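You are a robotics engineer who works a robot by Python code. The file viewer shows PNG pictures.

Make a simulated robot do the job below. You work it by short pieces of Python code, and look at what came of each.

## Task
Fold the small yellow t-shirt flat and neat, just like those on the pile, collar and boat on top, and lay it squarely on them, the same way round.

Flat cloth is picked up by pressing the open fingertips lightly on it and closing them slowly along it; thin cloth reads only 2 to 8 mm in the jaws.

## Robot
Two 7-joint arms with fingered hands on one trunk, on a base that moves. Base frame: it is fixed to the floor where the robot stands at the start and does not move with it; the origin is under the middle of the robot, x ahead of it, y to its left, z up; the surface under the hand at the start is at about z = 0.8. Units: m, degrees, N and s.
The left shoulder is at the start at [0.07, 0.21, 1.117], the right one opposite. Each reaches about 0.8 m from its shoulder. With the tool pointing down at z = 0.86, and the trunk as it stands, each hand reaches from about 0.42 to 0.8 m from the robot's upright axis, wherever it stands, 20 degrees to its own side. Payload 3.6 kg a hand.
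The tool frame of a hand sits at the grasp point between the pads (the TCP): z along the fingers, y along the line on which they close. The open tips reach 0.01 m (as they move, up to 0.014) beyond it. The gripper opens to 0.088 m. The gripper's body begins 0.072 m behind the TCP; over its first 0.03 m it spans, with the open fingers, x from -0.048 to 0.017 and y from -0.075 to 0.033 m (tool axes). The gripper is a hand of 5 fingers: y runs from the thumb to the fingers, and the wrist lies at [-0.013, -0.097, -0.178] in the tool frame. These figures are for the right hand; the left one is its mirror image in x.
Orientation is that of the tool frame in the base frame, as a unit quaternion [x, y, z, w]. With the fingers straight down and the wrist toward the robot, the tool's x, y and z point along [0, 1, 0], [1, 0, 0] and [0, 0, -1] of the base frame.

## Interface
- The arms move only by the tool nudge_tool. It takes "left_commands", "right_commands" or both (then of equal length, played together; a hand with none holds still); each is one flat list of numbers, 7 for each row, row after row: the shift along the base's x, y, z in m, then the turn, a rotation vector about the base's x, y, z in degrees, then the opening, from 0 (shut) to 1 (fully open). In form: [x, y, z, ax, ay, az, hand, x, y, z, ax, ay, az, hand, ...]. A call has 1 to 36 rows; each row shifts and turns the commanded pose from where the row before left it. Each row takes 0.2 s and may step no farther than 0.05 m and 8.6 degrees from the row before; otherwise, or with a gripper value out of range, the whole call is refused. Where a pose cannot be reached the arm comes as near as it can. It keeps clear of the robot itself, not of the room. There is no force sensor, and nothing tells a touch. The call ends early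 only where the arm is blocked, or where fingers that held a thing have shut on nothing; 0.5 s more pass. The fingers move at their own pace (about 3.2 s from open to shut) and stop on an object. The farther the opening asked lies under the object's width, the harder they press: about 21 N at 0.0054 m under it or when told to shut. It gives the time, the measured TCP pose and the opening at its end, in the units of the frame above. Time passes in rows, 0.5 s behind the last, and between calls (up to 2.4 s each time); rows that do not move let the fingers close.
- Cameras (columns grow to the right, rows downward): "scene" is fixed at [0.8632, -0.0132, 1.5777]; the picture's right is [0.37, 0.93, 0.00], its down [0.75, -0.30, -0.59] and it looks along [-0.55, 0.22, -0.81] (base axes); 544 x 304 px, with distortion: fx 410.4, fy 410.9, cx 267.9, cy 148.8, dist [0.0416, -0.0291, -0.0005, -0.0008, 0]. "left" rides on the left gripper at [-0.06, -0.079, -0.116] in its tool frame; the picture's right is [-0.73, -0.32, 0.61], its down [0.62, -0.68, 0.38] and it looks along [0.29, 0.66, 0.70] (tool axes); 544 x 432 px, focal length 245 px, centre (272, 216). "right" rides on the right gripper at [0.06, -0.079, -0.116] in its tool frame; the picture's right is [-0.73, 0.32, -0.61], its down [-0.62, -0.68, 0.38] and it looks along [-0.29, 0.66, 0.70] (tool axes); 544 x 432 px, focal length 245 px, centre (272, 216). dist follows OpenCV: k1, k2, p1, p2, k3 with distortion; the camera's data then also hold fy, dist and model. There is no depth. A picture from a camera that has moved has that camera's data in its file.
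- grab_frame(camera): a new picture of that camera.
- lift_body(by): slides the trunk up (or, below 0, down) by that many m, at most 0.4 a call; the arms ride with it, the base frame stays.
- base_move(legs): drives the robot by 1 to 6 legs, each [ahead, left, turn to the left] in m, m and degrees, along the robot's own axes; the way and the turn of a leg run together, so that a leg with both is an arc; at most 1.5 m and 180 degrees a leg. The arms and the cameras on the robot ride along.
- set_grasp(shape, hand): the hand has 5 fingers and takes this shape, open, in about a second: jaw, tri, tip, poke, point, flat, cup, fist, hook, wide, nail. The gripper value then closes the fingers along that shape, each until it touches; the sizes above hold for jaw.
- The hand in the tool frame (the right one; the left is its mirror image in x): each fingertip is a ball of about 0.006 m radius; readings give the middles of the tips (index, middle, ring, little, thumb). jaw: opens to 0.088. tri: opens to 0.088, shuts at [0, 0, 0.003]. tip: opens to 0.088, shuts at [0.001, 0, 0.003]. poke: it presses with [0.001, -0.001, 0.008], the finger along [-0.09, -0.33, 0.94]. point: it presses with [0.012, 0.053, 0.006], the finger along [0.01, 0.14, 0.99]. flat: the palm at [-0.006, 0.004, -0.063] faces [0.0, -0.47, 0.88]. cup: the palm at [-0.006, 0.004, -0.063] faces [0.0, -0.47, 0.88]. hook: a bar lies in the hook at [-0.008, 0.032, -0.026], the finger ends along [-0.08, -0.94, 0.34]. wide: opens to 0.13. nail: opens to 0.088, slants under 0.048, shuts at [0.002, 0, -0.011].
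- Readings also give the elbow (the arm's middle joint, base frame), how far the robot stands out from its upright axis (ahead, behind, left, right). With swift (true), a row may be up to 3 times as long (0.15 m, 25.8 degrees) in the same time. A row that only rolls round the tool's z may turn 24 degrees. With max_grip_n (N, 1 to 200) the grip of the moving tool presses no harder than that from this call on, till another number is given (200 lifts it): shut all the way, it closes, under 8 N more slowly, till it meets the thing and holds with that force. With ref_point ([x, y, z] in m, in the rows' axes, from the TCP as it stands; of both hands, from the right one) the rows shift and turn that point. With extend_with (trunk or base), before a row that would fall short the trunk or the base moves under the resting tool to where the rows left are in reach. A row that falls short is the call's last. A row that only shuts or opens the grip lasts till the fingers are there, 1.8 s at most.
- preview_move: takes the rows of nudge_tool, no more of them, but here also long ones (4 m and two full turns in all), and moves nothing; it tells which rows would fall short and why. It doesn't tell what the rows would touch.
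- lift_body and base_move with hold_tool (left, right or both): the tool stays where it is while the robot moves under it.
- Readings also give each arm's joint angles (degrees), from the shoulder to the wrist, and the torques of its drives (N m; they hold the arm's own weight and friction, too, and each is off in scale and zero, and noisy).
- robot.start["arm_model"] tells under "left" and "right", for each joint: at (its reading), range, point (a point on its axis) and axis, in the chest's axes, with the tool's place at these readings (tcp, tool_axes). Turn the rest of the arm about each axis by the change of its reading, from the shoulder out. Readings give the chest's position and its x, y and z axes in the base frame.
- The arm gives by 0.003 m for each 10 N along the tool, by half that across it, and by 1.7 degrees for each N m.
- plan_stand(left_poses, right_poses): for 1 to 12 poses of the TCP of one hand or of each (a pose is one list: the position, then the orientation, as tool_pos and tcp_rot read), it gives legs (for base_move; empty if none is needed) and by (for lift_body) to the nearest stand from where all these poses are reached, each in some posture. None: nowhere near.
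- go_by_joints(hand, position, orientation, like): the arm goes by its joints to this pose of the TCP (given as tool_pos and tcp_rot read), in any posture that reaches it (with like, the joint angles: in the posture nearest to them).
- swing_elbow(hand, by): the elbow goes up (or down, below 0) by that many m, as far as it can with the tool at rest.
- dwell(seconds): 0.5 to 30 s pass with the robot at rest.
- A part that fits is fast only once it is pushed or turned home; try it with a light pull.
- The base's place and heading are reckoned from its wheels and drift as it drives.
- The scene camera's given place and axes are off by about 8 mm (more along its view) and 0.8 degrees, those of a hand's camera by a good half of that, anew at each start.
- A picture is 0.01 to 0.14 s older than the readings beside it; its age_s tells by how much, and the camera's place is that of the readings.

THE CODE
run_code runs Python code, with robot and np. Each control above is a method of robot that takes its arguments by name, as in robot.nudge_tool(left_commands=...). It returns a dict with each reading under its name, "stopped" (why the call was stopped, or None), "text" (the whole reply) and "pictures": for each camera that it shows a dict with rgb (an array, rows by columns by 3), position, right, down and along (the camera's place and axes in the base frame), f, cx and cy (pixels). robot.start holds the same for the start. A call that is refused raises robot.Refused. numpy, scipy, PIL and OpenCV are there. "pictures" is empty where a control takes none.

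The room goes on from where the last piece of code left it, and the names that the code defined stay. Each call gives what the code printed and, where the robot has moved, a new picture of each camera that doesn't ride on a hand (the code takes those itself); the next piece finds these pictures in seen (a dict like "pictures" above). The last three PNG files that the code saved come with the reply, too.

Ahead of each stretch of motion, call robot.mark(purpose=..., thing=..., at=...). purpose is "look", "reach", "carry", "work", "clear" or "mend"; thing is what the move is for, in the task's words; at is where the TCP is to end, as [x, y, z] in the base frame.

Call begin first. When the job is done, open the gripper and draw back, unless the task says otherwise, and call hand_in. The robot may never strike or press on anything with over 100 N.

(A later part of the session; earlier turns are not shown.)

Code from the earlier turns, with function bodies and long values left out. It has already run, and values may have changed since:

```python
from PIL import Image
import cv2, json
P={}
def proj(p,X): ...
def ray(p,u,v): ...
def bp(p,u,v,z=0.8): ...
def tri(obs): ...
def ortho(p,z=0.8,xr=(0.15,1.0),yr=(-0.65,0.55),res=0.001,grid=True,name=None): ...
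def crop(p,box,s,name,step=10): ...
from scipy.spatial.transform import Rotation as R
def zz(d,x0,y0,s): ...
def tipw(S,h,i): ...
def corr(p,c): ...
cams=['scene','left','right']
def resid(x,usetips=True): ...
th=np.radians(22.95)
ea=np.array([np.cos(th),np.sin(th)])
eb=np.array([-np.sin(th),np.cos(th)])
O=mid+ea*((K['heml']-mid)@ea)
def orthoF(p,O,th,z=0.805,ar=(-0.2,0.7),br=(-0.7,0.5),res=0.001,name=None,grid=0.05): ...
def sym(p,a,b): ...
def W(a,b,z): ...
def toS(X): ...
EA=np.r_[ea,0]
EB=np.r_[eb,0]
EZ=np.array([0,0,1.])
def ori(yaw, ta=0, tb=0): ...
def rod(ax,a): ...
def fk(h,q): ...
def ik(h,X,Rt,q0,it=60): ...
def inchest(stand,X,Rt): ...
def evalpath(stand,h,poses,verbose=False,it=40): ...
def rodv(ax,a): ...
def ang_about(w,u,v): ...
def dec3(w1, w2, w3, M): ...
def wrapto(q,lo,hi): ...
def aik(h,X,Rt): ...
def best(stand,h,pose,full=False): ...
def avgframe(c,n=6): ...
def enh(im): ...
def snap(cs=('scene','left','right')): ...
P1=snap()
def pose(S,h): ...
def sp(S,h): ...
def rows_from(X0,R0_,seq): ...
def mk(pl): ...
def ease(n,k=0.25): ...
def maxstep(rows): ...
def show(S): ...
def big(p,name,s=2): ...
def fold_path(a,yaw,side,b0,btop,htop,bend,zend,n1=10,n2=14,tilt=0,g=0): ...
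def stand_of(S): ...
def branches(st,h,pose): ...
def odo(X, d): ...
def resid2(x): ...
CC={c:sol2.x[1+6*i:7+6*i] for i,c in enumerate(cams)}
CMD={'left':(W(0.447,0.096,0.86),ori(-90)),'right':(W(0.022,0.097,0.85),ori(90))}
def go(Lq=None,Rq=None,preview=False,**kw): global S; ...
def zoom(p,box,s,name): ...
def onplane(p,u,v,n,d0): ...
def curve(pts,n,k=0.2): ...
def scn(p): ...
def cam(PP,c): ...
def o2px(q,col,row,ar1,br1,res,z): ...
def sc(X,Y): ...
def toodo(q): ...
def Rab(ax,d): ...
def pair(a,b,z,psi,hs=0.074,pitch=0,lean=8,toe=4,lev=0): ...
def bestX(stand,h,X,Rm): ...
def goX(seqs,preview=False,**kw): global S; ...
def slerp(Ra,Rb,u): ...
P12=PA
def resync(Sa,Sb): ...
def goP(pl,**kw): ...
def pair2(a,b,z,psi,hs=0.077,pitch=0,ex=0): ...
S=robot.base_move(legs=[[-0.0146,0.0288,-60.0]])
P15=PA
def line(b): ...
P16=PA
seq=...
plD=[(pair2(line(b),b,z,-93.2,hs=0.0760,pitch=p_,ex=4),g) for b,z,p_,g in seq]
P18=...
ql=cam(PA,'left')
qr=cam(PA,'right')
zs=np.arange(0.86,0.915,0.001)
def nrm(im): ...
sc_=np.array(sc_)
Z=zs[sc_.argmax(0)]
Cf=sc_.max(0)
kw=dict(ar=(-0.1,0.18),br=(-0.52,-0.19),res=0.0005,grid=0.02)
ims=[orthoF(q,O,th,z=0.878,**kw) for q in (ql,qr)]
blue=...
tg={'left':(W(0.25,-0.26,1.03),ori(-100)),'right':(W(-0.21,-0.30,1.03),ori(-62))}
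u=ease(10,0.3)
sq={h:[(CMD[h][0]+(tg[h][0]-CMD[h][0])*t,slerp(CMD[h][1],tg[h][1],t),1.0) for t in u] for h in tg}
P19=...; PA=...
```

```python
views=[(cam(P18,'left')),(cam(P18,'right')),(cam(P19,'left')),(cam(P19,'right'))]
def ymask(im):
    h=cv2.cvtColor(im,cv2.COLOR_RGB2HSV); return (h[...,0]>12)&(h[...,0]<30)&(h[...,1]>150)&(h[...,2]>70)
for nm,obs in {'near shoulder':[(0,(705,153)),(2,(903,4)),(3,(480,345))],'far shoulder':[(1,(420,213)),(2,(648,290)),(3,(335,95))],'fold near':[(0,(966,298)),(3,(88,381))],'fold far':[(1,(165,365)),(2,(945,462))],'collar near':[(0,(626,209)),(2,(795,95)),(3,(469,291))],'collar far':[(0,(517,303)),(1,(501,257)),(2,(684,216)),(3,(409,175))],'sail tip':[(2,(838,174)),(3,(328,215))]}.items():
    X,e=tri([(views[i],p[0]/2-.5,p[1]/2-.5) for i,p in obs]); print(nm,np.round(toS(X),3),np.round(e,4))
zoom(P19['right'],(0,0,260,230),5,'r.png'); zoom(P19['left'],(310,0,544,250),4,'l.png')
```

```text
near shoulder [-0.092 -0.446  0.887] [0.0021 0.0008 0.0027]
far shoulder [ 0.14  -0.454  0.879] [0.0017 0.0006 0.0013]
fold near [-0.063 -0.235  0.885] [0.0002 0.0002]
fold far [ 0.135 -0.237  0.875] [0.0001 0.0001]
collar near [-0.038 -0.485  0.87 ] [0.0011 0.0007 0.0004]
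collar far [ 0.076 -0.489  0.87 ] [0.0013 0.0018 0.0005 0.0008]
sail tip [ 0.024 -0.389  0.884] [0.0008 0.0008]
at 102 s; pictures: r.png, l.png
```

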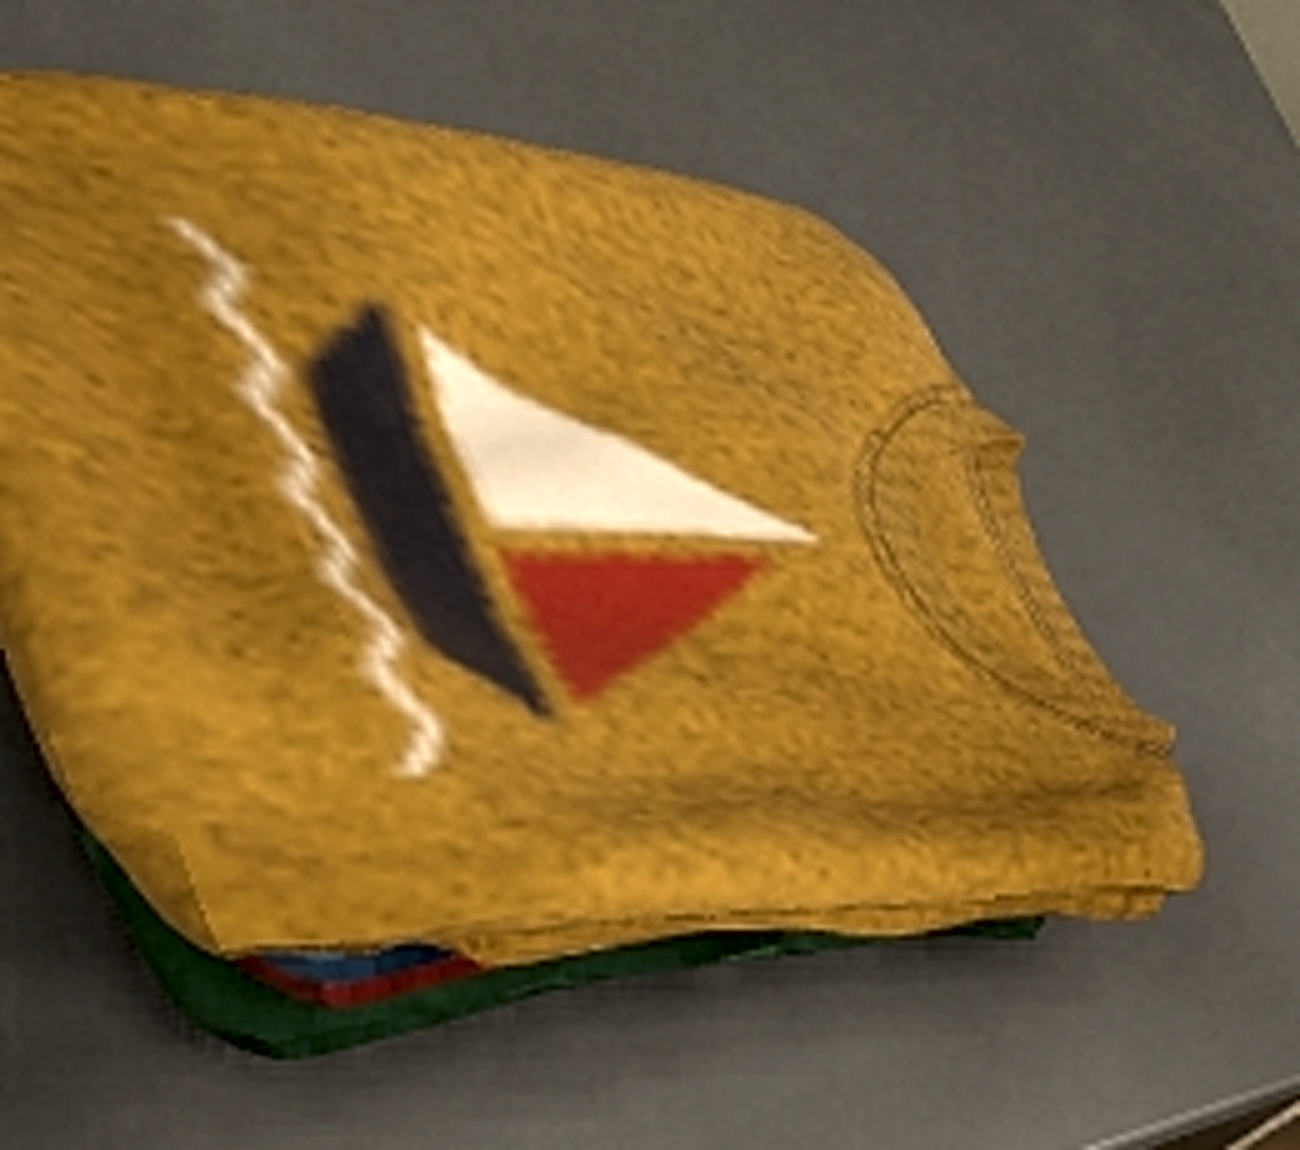

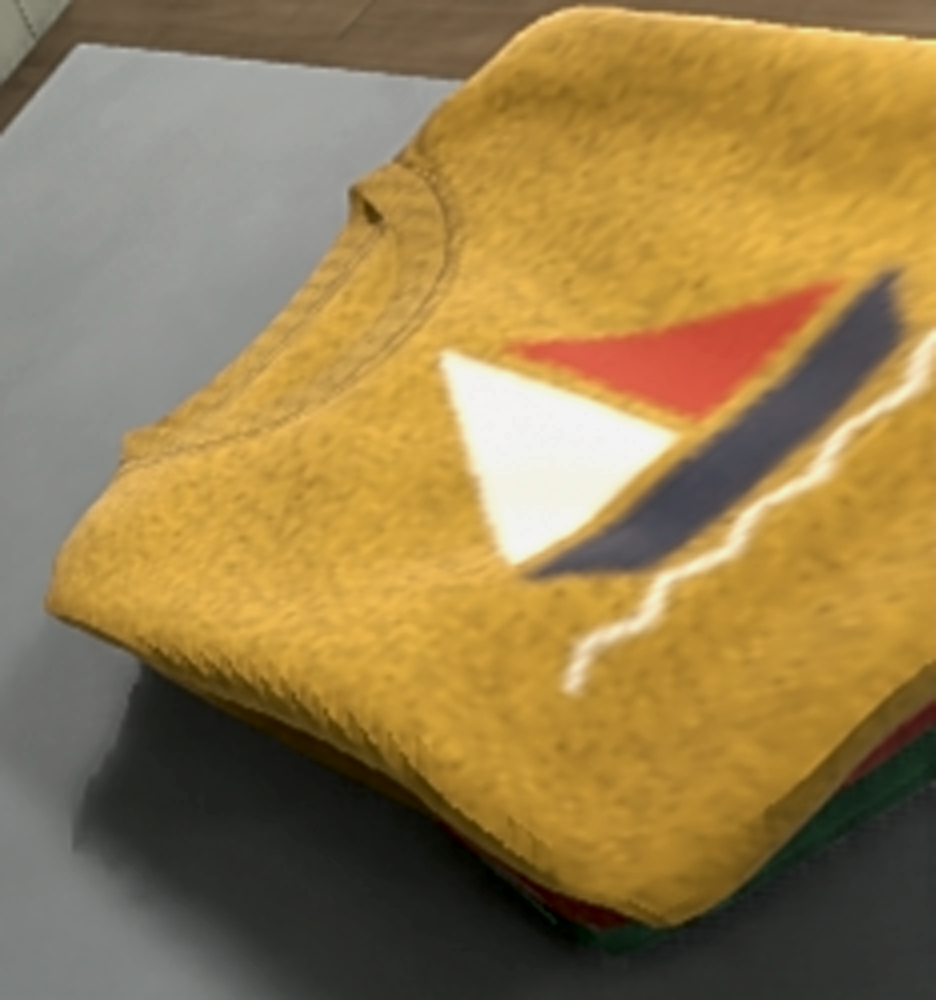

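```python
ims=[]
def cls(im):
    h=cv2.cvtColor(cv2.GaussianBlur(im,(0,0),0.6),cv2.COLOR_RGB2HSV).astype(int)
    return ((h[...,0]>12)&(h[...,0]<30)&(h[...,1]>140)&(h[...,2]>30))
Ms=[]
for q in views:
    m=cls(q['rgb']).astype(np.uint8); n_,lab,stt,_=cv2.connectedComponentsWithStats(m); m=(lab==1+stt[1:,4].argmax()).astype(np.uint8)
    cs,_=cv2.findContours(m,cv2.RETR_EXTERNAL,cv2.CHAIN_APPROX_NONE); m2=np.zeros_like(m); cv2.drawContours(m2,cs,-1,1,-1); Ms.append(m2)
    print(np.round(toS(q['position']),3))
cols=[(255,60,60),(60,255,60),(80,140,255),(255,255,0)]
res=0.0004
for b_ in (-0.26,-0.32,-0.38,-0.42,-0.45):
    A,Zg=np.meshgrid(np.arange(-0.14,0.19,res),np.arange(0.92,0.83,-res))
    X=np.stack([O[0]+A*ea[0]+b_*eb[0],O[1]+A*ea[1]+b_*eb[1],Zg],-1); im=np.zeros(A.shape+(3,),np.uint8)
    for a_ in np.arange(-0.14,0.19,0.02):
        c=int(round((a_+0.14)/res)); cv2.line(im,(c,0),(c,im.shape[0]),(50,50,50),1); cv2.putText(im,f'{a_:.2f}',(c+1,im.shape[0]-4),0,0.35,(200,200,200),1)
    for z in (0.86,0.88,0.90):
        r=int(round((0.92-z)/res)); cv2.line(im,(0,r),(im.shape[1],r),(50,50,50),1); cv2.putText(im,f'{z:.2f}',(2,r-2),0,0.35,(200,200,200),1)
    for q,m,col in zip(views,Ms,cols):
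        u_,v_=proj(q,X); mm=cv2.remap(m.astype(np.float32),u_.astype(np.float32),v_.astype(np.float32),cv2.INTER_LINEAR,borderMode=cv2.BORDER_REPLICATE)>0.5
        e=cv2.morphologyEx(mm.astype(np.uint8),cv2.MORPH_GRADIENT,np.ones((2,2),np.uint8))>0; im[e]=col
    cv2.putText(im,f'b={b_}',(380,15),0,0.5,(255,255,255),1); ims.append(im)
Image.fromarray(np.vstack(ims)).save('a.png')
o=[]
for q,m in zip(views,Ms):
    im=q['rgb'].copy(); im[cv2.morphologyEx(m,cv2.MORPH_GRADIENT,np.ones((2,2),np.uint8))>0]=(255,0,255); o.append(im)
Image.fromarray(np.vstack([np.hstack(o[:2]),np.hstack(o[2:])])).save('b.png')
```

```text
[ 0.084 -0.13   1.093]
[-0.004 -0.122  1.095]
[ 0.205 -0.172  1.143]
[-0.191 -0.203  1.146]
at 102 s; pictures: a.png, b.png
```

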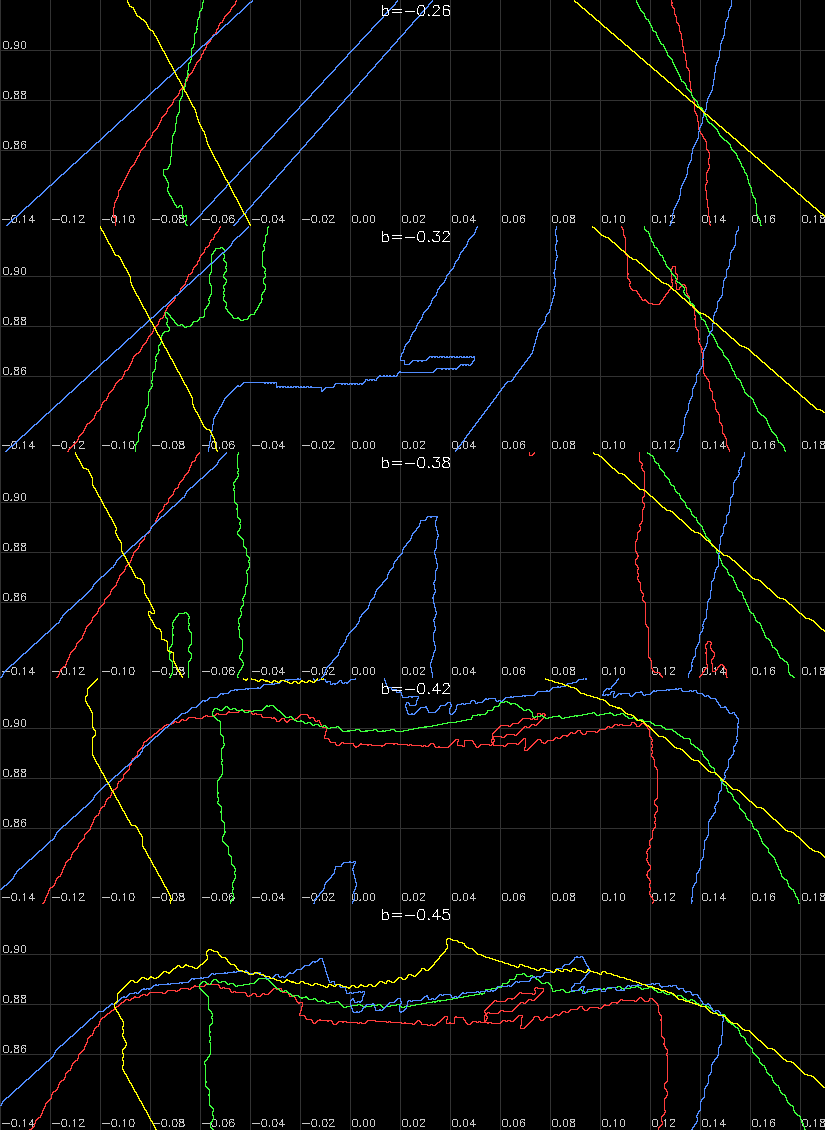

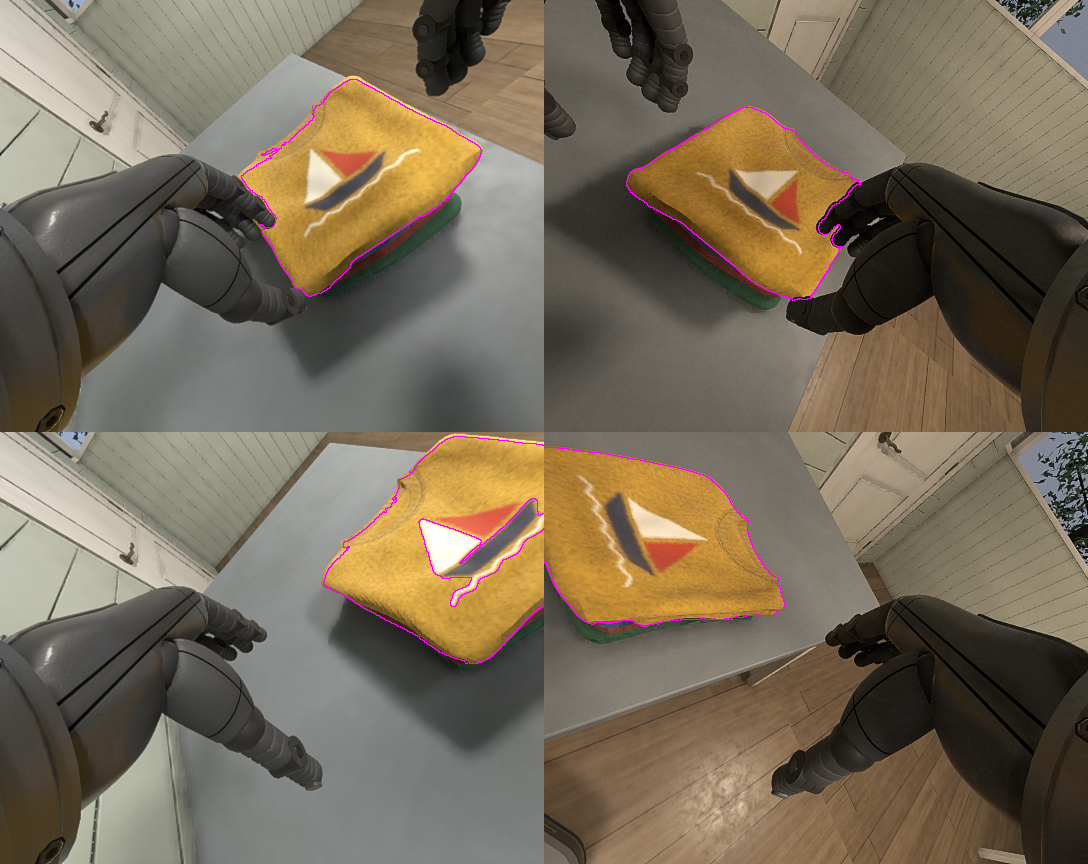

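```python
import shutil, os, importlib.util
print(os.cpu_count(), [ (t,shutil.which(t)) for t in ('gcc','cc','g++','clang','tcc')], [(m,importlib.util.find_spec(m) is not None) for m in ('numba','cffi','matplotlib')])
def bmask(im):
    h=cv2.cvtColor(cv2.GaussianBlur(im,(0,0),0.6),cv2.COLOR_RGB2HSV).astype(int)
    m=((h[...,0]>95)&(h[...,0]<118)&(h[...,1]>70)&(h[...,2]>18)).astype(np.uint8)
    n_,lab,stt,_=cv2.connectedComponentsWithStats(m); m=(lab==1+stt[1:,4].argmax()).astype(np.uint8)
    return m
def shift(q,d):
    q=dict(q); q['position']=q['position']+EA*d[0]+EB*d[1]; return q
bv=[shift(corr(P1['right'],CC['right']),(-0.0055,-0.002)),shift(toodo(corr(P['right'],CC['right'])),(-0.0055,-0.002)),cam(P15,'left'),cam(P15,'right'),cam(P16,'left'),cam(P16,'right'),shift(cam(P12,'left'),(-0.0055,-0.002))]
cols=[(255,60,60),(60,255,60),(80,140,255),(255,255,0),(255,0,255),(0,255,255),(255,255,255)]
ims=[]
for b_ in (-0.28,-0.33,-0.38,-0.43):
    A,Zg=np.meshgrid(np.arange(-0.14,0.19,res),np.arange(0.89,0.82,-res))
    X=np.stack([O[0]+A*ea[0]+b_*eb[0],O[1]+A*ea[1]+b_*eb[1],Zg],-1); im=np.zeros(A.shape+(3,),np.uint8)
    for a_ in np.arange(-0.14,0.19,0.02):
        c=int(round((a_+0.14)/res)); cv2.line(im,(c,0),(c,im.shape[0]),(50,50,50),1); cv2.putText(im,f'{a_:.2f}',(c+1,im.shape[0]-4),0,0.35,(200,200,200),1)
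    for z in (0.84,0.86,0.88):
        r=int(round((0.89-z)/res)); cv2.line(im,(0,r),(im.shape[1],r),(50,50,50),1); cv2.putText(im,f'{z:.2f}',(2,r-2),0,0.35,(200,200,200),1)
    for q,col in zip(bv,cols):
        m=bmask(q['rgb']); u_,v_=proj(q,X); mm=cv2.remap(m.astype(np.float32),u_.astype(np.float32),v_.astype(np.float32),cv2.INTER_LINEAR,borderMode=cv2.BORDER_REPLICATE)>0.5
        e=cv2.morphologyEx(mm.astype(np.uint8),cv2.MORPH_GRADIENT,np.ones((2,2),np.uint8))>0; im[e&(np.abs(A-0.03)>0.07)]=col
    cv2.putText(im,f'b={b_}',(380,15),0,0.5,(255,255,255),1); ims.append(im)
Image.fromarray(np.vstack(ims)).save('a.png')
def gam(p,box,s,g):
    x0,y0,x1,y1=box; im=cv2.resize(p['rgb'][y0:y1,x0:x1],None,fx=s,fy=s,interpolation=cv2.INTER_CUBIC); return (255*(im/255.)**g).astype(np.uint8)
Image.fromarray(gam(P19['left'],(315,120,500,250),7,0.5)).save('l.png')
Image.fromarray(gam(P19['right'],(30,140,250,220),7,0.8)).save('r.png')
```

```text
2 [('gcc', None), ('cc', None), ('g++', None), ('clang', None), ('tcc', None)] [('numba', False), ('cffi', False), ('matplotlib', False)]
at 102 s; pictures: a.png, l.png, r.png
```

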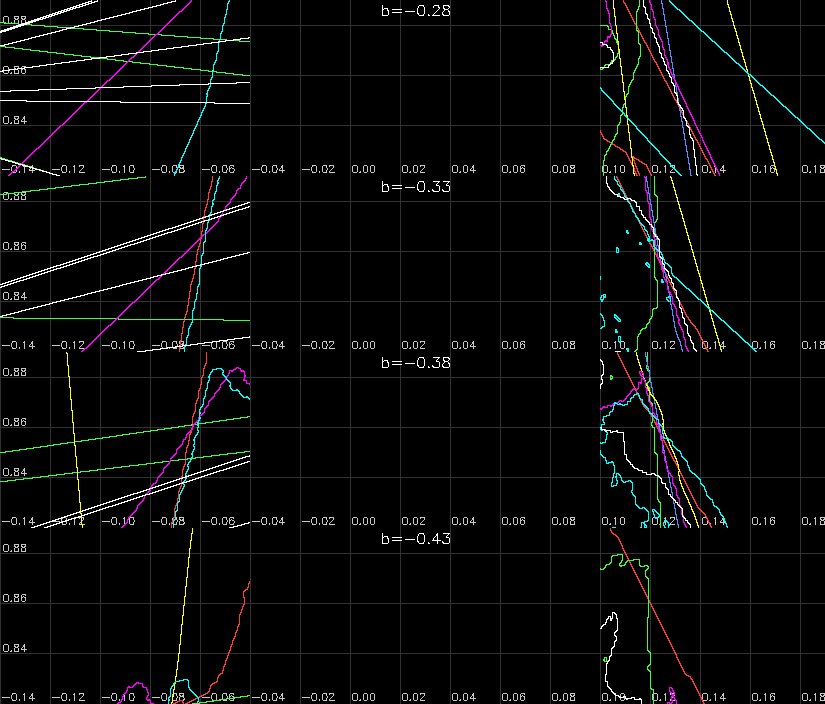

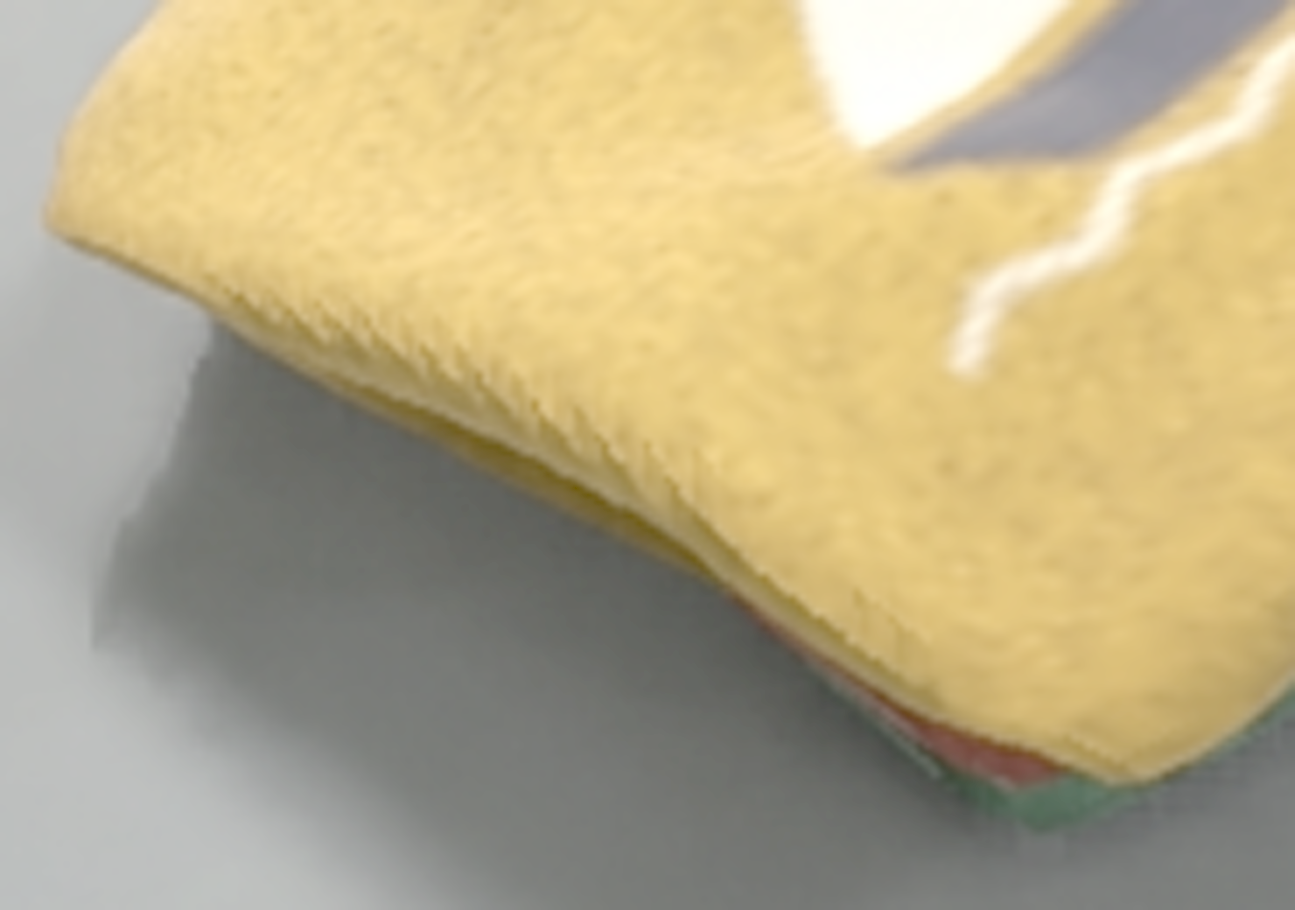

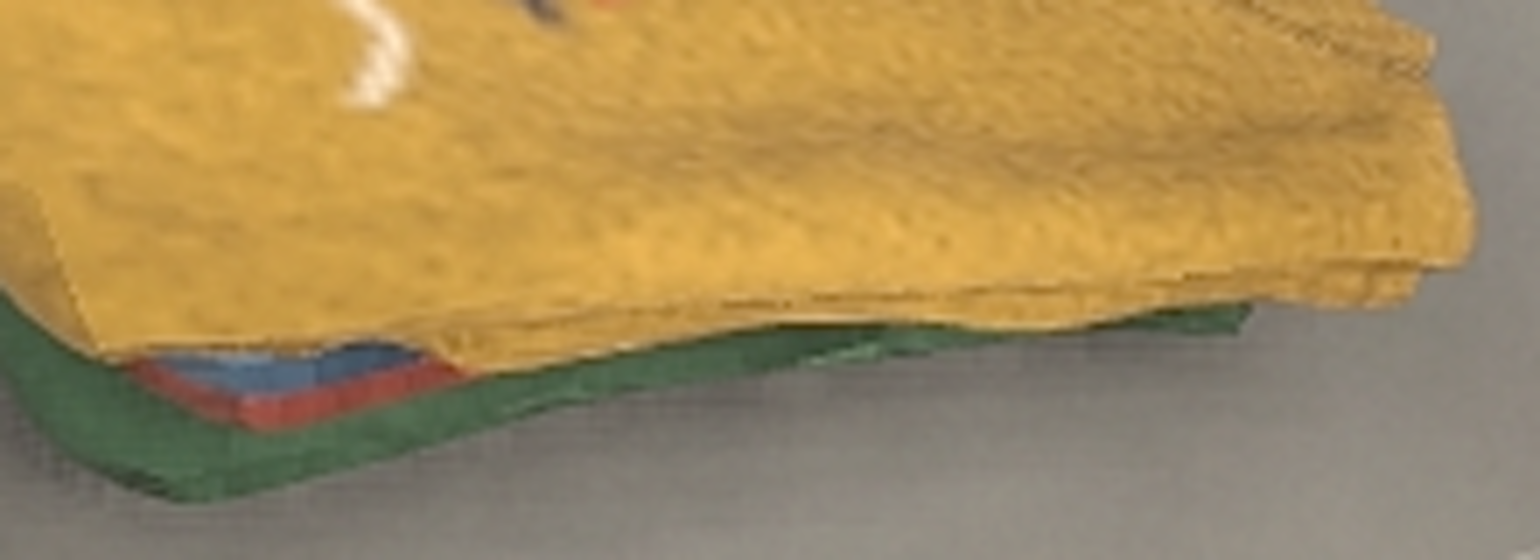

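```python
qr=cam(P19,'right')
for nm,uv,z in [('white thing foot',(872,843),0.0),('white thing',(958,858),0.0),('white thing z.3',(872,843),0.3),('table leg foot',(415,500),0.0),('base corner',(80,845),0.2),('base corner',(5,770),0.2)]:
    print(nm,np.round(toS(bp(qr,uv[0]/2,uv[1]/2,z)),2))
def mix(a,b,z,hs,tilt=0,psi=0,db=0):
    # line of the two hands along a; left far (fingers to -b), right near (fingers to +b); tilt>0: tops lean to -b
    Rp=Rab(EZ,psi); c=W(a,b,z)
    return {'left':(c+Rp@(EA*hs+EB*db),Rp@ori(-90,tilt)),'right':(c-Rp@(EA*hs+EB*db),Rp@ori(90,tilt))}
def search(poses,As,Bs,Hs,Zs,top=4):
    res=[]
    for a_ in As:
      for b_ in Bs:
        for hd in Hs:
          for zc in Zs:
            st=(a_,b_,hd,zc); m=[]
            for h in ('left','right'):
                for p in poses:
                    m.append(bestX(st,h,*p[h]))
                    if m[-1][0]<-20: break
                if m[-1][0]<-20: break
            res.append((min(x[0] for x in m),st,m))
    res.sort(key=lambda r:-r[0])
    for r in res[:top]: print('  ',r[0],r[1],[f'{x[0]}j{x[1]}' for x in r[2]])
print('open'); search([mix(0.022,-0.48,0.875,0.078,28),mix(0.025,-0.40,1.04,0.078,15),mix(0.035,-0.25,1.12,0.078,0),mix(0.04,-0.2,1.12,0.078,-10)],(-0.36,-0.42,-0.48),(-0.45,-0.35,-0.25,-0.15),(-45,-30,-15,0),(1.117,1.2,1.3))
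print('open+hang'); search([mix(0.022,-0.48,0.875,0.078,28),mix(0.035,-0.25,1.12,0.078,0),mix(0.1,-0.2,1.34,0.078,0)],(-0.36,-0.42,-0.48),(-0.45,-0.35,-0.25,-0.15),(-45,-30,-15,0),(1.2,1.3,1.38))
print('lay'); search([mix(0.2,0.32,1.29,0.078,0),mix(0.2,0.08,1.06,0.078,0),mix(0.2,-0.16,0.825,0.078,15)],(-0.26,-0.32),(-0.1,0,0.08,0.15),(-30,-15,0,15),(1.117,1.2,1.3,1.38))
```

```text
white thing foot [-2.05 -1.82  0.  ]
white thing [-2.62 -2.33  0.  ]
white thing z.3 [-1.56 -1.4   0.3 ]
table leg foot [-0.11 -0.83  0.  ]
base corner [-0.32 -0.11  0.2 ]
base corner [-0.2  -0.09  0.2 ]
open
   15 (-0.36, -0.25, -15, 1.117) ['15j2', '26j6', '23j5', '21j5', '23j6', '18j4', '27j6', '22j5']
   15 (-0.36, -0.25, -15, 1.2) ['15j2', '30j3', '29j6', '30j6', '25j5', '16j4', '26j4', '29j2']
   14 (-0.36, -0.25, -30, 1.2) ['27j6', '28j3', '19j6', '17j6', '20j6', '29j5', '28j2', '14j2']
   13 (-0.36, -0.25, -30, 1.3) ['30j3', '31j6', '19j4', '19j4', '19j6', '34j4', '28j6', '13j2']
open+hang
   11 (-0.36, -0.35, -15, 1.38) ['26j2', '30j4', '11j3', '32j6', '26j2', '15j2']
   11 (-0.36, -0.25, -30, 1.38) ['28j2', '21j4', '11j3', '14j6', '28j6', '14j2']
   9 (-0.36, -0.25, -15, 1.3) ['9j2', '30j4', '11j6', '24j6', '22j4', '20j6']
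   5 (-0.36, -0.25, -30, 1.3) ['30j3', '19j4', '5j6', '19j6', '28j6', '13j2']
lay
   -12 (-0.26, 0.08, -15, 1.2) ['-11j6', '30j6', '5j4', '-12j2', '38j4', '28j6']
   -15 (-0.26, 0.15, -30, 1.2) ['-13j6', '31j6', '20j4', '-15j2', '29j6', '13j6']
   -21 (-0.26, -0.1, -30, 1.3) ['-21j6']
   -21 (-0.26, -0.1, -15, 1.3) ['-21j3']
at 102 s; pictures: none, as the robot has not moved
```

```python
def base_to(a,b,hd,**kw):
    global S
    xy=S['robot x, y, heading']; st=stand_of(S); d=(W(a,b,0)-W(st[0],st[1],0))[:2]
    dth=hd-st[2]; ang=np.radians(xy[2]+dth/2); c,s_=np.cos(ang),np.sin(ang)
    v=np.array([c*d[0]+s_*d[1],-s_*d[0]+c*d[1]])/np.sinc(np.radians(dth)/2/np.pi)
    Sa=S; S=robot.base_move(legs=[[float(v[0]),float(v[1]),float(dth)]],**kw); print('leg',np.round(v,3),round(dth,1)); show(S); print(np.round(stand_of(S),3))
    if S['stopped']: print(S['text'])
    sync()
def sync():
    for h in CMD: CMD[h]=(np.array(S[h+'_tool_pos']),R.from_quat(S[h+'_tcp_rot']).as_matrix())
def lift(by,**kw):
    global S
    S=robot.lift_body(by=by,**kw); print(S['stopped'],np.round(stand_of(S),3)); sync()
def show(S):
    print('t',S['t'],'stopped',S['stopped'])
    for h in ('left','right'): print(h,*sp(S,h),'w',S[h+'_grip_width'],'q',np.round(S[h+'_joint angles']).astype(int).tolist(),'mid/thumb',S[h+'_fingertips'][1],S[h+'_fingertips'][4])
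robot.mark(purpose='mend',thing='yellow t-shirt: spread too wide at the shoulders; take it by the shoulders to refold it narrower',at=list(W(0.10,-0.48,0.875)))
lift(0.09)
base_to(-0.36,-0.27,-24)
tg=mix(0.022,-0.50,0.945,0.082,25)
u=ease(16,0.25); sq={}
for h in tg:
    X0,Ra=CMD[h]; sq[h]=[(X0+(tg[h][0]-X0)*np.array([t,t,t**1.6]),slerp(Ra,tg[h][1],t),0.45) for t in u]
ok=goX(sq,preview=True)
```

```text
None [ -0.25    0.142 -70.45    1.206]
leg [ 0.234 -0.371] 46.4
t 107.4 stopped None
left [ 0.2821 -0.1658  1.1194] -52.9 [-0.2  0.1] w 0.087 q [109, 70, -98, 95, 100, -62, -5] mid/thumb [0.0092, 0.0491, 0.0043] [0.0001, -0.0504, 0.0018]
right [-0.0035 -0.528   1.1189] -15.2 [0.1 0.1] w 0.0817 q [142, 42, -126, 133, 80, -59, 84] mid/thumb [-0.0107, 0.0494, 0.0047] [0.0001, -0.0494, 0.0014]
[ -0.353  -0.255 -23.55    1.206]
{'left_commands': (np.float64(0.035), np.float64(3.48)), 'right_commands': (np.float64(0.0193), np.float64(8.38))}
every row is in reach
left fingertips at the last pose, as now bent (base frame): [[0.613, -0.511, 0.923], [0.627, -0.507, 0.921], [0.641, -0.505, 0.924], [0.654, -0.503, 0.94], [0.583, -0.428, 0.966]]
right fingertips at the last pose, as now bent (base frame): [[0.428, -0.495, 0.964], [0.442, -0.488, 0.963], [0.455, -0.483, 0.967], [0.47, -0.487, 0.98], [0.468, -0.576, 0.923]]
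at 108 s; pictures: scene
```

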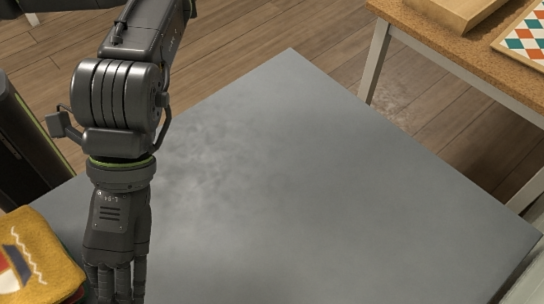

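```python
import inspect
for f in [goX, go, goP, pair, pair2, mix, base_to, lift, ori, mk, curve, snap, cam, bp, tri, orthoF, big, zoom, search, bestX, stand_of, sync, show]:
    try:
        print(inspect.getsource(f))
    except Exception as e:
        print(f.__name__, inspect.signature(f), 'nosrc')
PP=snap()
print(type(PP), PP.keys() if hasattr(PP,'keys') else None)
show(S)
```

```text
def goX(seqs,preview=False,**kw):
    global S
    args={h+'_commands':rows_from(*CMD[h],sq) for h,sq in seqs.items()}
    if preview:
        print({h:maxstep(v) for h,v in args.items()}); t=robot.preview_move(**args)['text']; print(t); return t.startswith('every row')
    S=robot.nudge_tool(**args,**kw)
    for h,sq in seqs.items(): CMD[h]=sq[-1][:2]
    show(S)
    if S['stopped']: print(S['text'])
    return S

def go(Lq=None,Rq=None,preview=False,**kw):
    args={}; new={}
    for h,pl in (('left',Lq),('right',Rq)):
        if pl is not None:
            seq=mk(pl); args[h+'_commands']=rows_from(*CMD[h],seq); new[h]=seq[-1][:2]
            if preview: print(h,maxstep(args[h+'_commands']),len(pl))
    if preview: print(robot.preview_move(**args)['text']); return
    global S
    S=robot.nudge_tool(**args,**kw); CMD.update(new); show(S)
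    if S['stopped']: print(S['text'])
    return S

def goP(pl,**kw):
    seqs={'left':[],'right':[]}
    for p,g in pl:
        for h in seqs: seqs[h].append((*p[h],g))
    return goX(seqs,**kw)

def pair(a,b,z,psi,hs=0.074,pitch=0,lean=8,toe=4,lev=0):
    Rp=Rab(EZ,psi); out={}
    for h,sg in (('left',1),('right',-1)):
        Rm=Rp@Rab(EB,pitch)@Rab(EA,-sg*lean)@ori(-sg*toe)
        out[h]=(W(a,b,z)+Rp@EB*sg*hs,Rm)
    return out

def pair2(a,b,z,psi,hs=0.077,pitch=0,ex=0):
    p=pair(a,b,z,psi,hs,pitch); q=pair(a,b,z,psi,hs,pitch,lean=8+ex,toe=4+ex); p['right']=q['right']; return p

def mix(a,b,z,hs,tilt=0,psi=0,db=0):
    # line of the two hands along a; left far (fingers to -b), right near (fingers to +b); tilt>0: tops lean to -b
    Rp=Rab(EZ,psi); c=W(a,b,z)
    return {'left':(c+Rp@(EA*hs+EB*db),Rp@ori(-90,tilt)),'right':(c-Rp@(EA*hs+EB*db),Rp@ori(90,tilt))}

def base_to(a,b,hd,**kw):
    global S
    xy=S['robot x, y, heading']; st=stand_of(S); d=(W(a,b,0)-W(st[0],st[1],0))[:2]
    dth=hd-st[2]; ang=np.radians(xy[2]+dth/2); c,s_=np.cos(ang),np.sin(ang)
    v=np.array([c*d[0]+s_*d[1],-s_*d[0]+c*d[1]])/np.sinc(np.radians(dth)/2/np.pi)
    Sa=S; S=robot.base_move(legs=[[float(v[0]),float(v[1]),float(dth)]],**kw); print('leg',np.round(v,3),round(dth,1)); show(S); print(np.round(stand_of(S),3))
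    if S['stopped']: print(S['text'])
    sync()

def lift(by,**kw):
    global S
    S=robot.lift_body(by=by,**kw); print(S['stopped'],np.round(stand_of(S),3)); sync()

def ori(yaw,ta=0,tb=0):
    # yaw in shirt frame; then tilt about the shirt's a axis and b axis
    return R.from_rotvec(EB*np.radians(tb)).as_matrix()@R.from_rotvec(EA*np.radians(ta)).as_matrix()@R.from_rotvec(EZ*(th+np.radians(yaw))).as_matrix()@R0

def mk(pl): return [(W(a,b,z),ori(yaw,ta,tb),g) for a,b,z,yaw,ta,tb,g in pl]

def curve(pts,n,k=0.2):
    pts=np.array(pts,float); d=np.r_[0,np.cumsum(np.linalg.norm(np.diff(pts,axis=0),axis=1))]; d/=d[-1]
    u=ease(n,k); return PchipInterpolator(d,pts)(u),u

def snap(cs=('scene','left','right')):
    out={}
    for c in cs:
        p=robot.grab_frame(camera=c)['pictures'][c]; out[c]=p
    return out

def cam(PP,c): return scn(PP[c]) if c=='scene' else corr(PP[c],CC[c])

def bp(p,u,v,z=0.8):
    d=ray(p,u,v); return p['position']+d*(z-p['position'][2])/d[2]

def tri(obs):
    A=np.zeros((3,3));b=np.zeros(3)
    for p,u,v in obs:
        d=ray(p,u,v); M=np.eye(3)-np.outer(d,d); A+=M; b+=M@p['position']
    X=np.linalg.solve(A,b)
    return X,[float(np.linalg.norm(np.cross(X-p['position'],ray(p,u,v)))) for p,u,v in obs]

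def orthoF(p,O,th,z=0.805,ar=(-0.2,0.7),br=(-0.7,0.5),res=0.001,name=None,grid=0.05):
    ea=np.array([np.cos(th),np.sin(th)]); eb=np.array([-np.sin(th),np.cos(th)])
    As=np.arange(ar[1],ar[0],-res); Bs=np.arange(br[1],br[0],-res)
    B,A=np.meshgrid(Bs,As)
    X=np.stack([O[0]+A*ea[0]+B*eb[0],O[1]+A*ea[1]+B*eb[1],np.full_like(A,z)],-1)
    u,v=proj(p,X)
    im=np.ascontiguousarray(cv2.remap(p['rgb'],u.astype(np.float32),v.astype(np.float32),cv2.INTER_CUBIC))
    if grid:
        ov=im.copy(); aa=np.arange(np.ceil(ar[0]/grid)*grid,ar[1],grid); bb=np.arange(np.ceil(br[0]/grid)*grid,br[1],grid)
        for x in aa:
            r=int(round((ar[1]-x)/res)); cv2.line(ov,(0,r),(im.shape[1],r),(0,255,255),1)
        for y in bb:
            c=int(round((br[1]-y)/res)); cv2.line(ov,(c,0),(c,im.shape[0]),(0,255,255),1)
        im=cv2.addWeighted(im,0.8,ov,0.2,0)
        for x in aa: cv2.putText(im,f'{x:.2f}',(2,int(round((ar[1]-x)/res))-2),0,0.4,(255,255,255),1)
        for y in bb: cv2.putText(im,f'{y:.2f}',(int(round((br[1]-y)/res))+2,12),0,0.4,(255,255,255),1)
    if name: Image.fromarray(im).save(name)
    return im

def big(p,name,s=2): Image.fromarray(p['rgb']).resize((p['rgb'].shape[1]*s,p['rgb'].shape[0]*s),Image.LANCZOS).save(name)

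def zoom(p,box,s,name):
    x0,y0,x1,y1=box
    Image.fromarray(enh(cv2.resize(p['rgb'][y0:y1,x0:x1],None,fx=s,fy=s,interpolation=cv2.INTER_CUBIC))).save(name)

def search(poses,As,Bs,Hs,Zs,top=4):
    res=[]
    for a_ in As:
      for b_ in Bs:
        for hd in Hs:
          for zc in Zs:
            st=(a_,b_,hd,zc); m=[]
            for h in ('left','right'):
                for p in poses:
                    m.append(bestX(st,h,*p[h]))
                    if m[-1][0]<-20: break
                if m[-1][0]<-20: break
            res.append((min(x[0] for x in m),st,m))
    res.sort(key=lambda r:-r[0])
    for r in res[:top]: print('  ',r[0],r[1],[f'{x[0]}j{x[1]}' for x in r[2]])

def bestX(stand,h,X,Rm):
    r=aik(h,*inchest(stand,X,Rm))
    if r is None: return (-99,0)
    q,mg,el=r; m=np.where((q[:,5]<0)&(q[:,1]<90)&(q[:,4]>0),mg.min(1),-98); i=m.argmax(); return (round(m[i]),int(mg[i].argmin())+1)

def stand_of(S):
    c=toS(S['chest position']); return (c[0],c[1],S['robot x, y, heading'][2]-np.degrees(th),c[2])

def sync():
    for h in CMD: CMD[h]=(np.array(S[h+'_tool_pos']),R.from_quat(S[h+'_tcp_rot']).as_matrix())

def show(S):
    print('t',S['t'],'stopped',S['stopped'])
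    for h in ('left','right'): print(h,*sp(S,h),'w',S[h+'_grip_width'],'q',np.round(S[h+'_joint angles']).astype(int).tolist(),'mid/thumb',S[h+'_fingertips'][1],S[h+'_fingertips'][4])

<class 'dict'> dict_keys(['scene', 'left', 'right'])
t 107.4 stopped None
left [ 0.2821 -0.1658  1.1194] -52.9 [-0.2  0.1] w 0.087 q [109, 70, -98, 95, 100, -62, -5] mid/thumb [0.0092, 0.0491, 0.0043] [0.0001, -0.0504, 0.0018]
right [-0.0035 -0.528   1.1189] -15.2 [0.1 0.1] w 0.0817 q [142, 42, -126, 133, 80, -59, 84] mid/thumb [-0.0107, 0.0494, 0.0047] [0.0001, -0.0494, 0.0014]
at 110 s; pictures: none, as the robot has not moved
```

```python
big(PP['scene'],'s.png',2); big(PP['left'],'l.png',2); big(PP['right'],'r.png',2)
print(np.round(stand_of(S),3)); print(S['text'])
```

```text
[ -0.353  -0.255 -23.55    1.206]
t: 107.4
left_tool_pos: [0.6357, -0.0947, 1.1194]
left_tcp_rot: [0.866, 0.5, -0.001, 0.002]
left_grip_width: 0.087
left_shape: jaw
left_fingertips: [[-0.0046, 0.047, 0.0031], [0.0092, 0.0491, 0.0043], [0.023, 0.0508, 0.0003], [0.0353, 0.0479, -0.0168], [0.0001, -0.0504, 0.0018]]
left_joint angles: [109.1, 70.0, -97.7, 94.6, 100.5, -62.5, -5.0]
left_joint torques: [10.78, -2.43, 6.17, -0.75, 0.02, 0.44, 0.02]
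left_elbow: [0.283, 0.062, 1.246]
right_tool_pos: [0.514, -0.5396, 1.1189]
right_tcp_rot: [0.658, 0.753, 0.0, -0.001]
right_grip_width: 0.0817
right_shape: jaw
right_fingertips: [[0.0051, 0.0491, 0.0024], [-0.0107, 0.0494, 0.0047], [-0.0239, 0.0508, 0.0], [-0.0377, 0.0478, -0.0156], [0.0001, -0.0494, 0.0014]]
right_joint angles: [141.9, 41.7, -125.8, 133.3, 80.4, -58.6, 83.7]
right_joint torques: [10.1, -1.59, 4.88, -2.77, -0.36, 0.12, 0.04]
right_elbow: [0.312, -0.824, 1.388]
trunk travel left (down, up): [-0.742, 0.198]
robot x, y, heading: [0.078, -0.4214, -0.6]
stands out: [0.62, 0.27, 0.55, 0.47]
chest position: [0.0853, -0.4243, 1.2061]
chest axes: [[0.9999, -0.0109, -0.003], [0.0109, 0.9999, -0.0002], [0.003, 0.0002, 1.0]]
at 110 s; pictures: s.png, l.png, r.png
```

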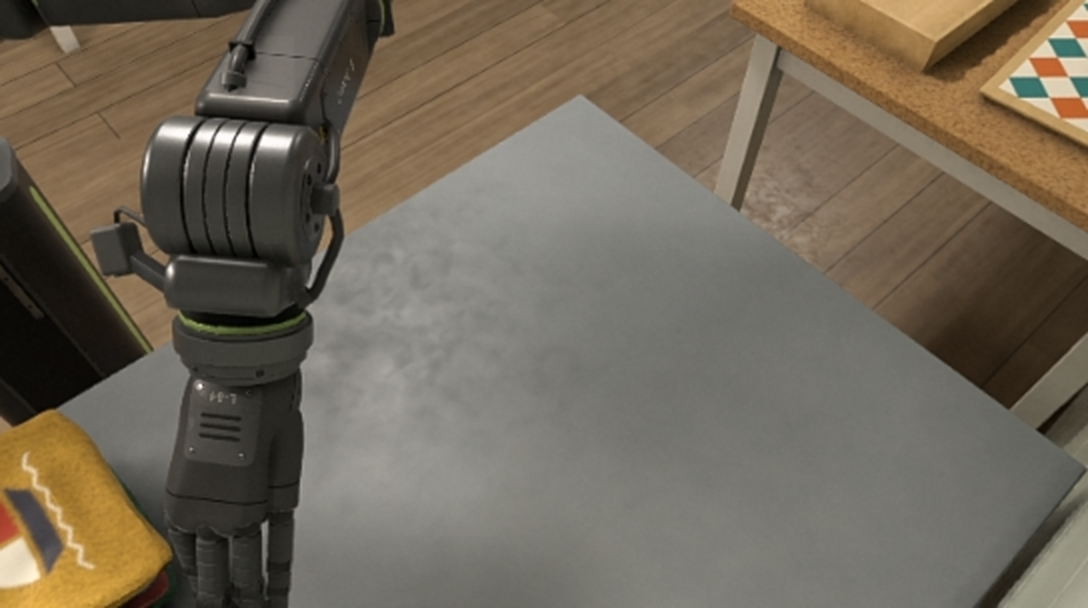

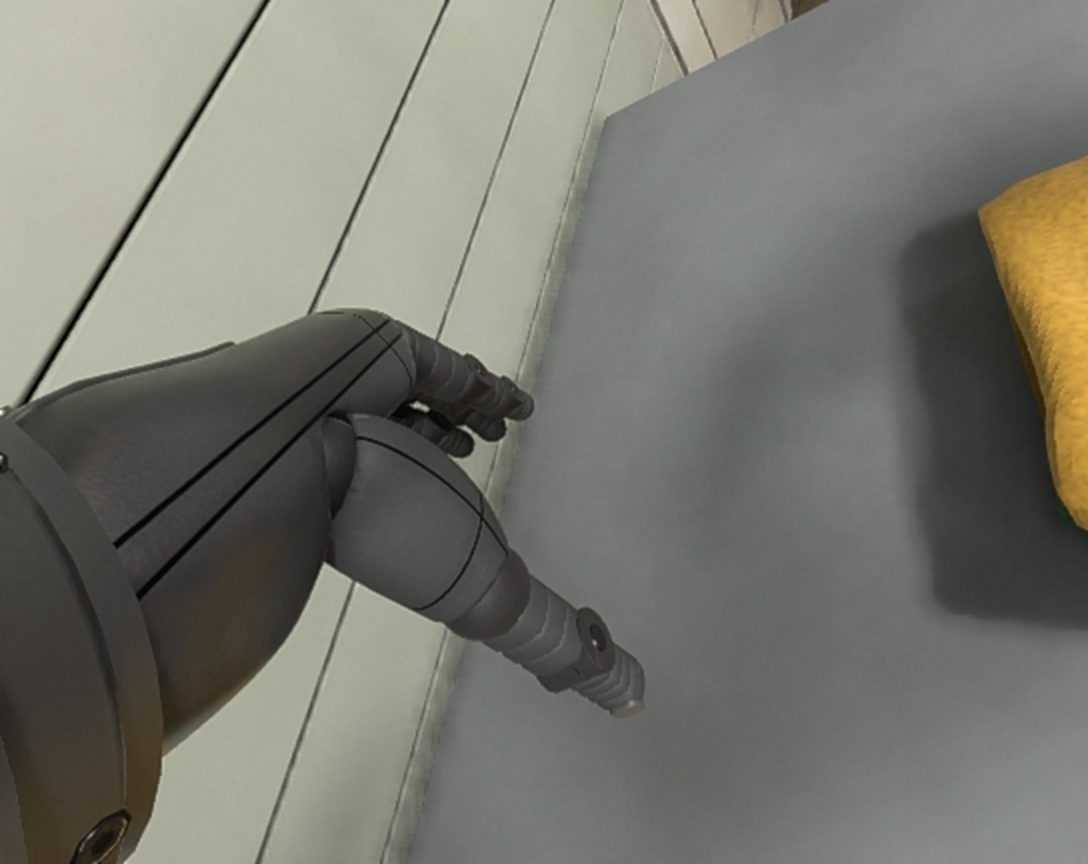

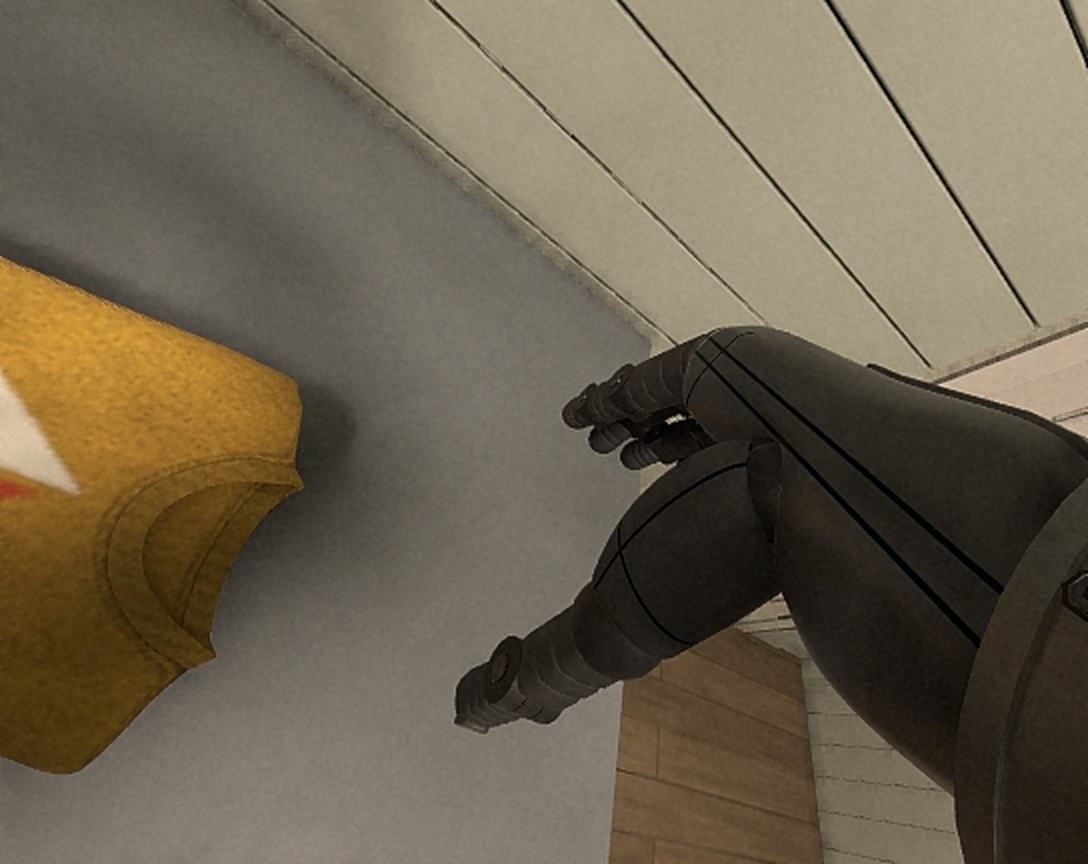

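```python
ok=goX(sq,preview=True)
if ok:
    robot.mark(purpose='mend',thing='small yellow t-shirt',at=[float(x) for x in sq['right'][-1][0]])
    goX(sq)
    PP=snap(); PY1=PP
    big(PP['left'],'l.png',2); big(PP['right'],'r.png',2)
```

```text
{'left_commands': (np.float64(0.035), np.float64(3.48)), 'right_commands': (np.float64(0.0193), np.float64(8.38))}
every row is in reach
left fingertips at the last pose, as now bent (base frame): [[0.613, -0.511, 0.923], [0.627, -0.507, 0.921], [0.641, -0.505, 0.924], [0.654, -0.503, 0.94], [0.583, -0.428, 0.966]]
right fingertips at the last pose, as now bent (base frame): [[0.428, -0.495, 0.964], [0.442, -0.488, 0.963], [0.455, -0.483, 0.967], [0.47, -0.487, 0.98], [0.468, -0.576, 0.923]]
t 116.6 stopped None
left [ 0.1038 -0.4997  0.9456] -90.0 [24.8 -0.2] w 0.0388 q [92, 8, -104, 74, 95, -65, -1] mid/thumb [0.0093, 0.0252, 0.0024] [-0.0002, -0.0261, 0.0029]
right [-0.0606 -0.5007  0.9448] 90.0 [25.1 -0. ] w 0.0399 q [80, 57, -104, 107, 147, -56, -95] mid/thumb [-0.0083, 0.0263, 0.0028] [-0.0001, -0.0254, 0.0021]
at 117 s; pictures: scene, l.png, r.png
```

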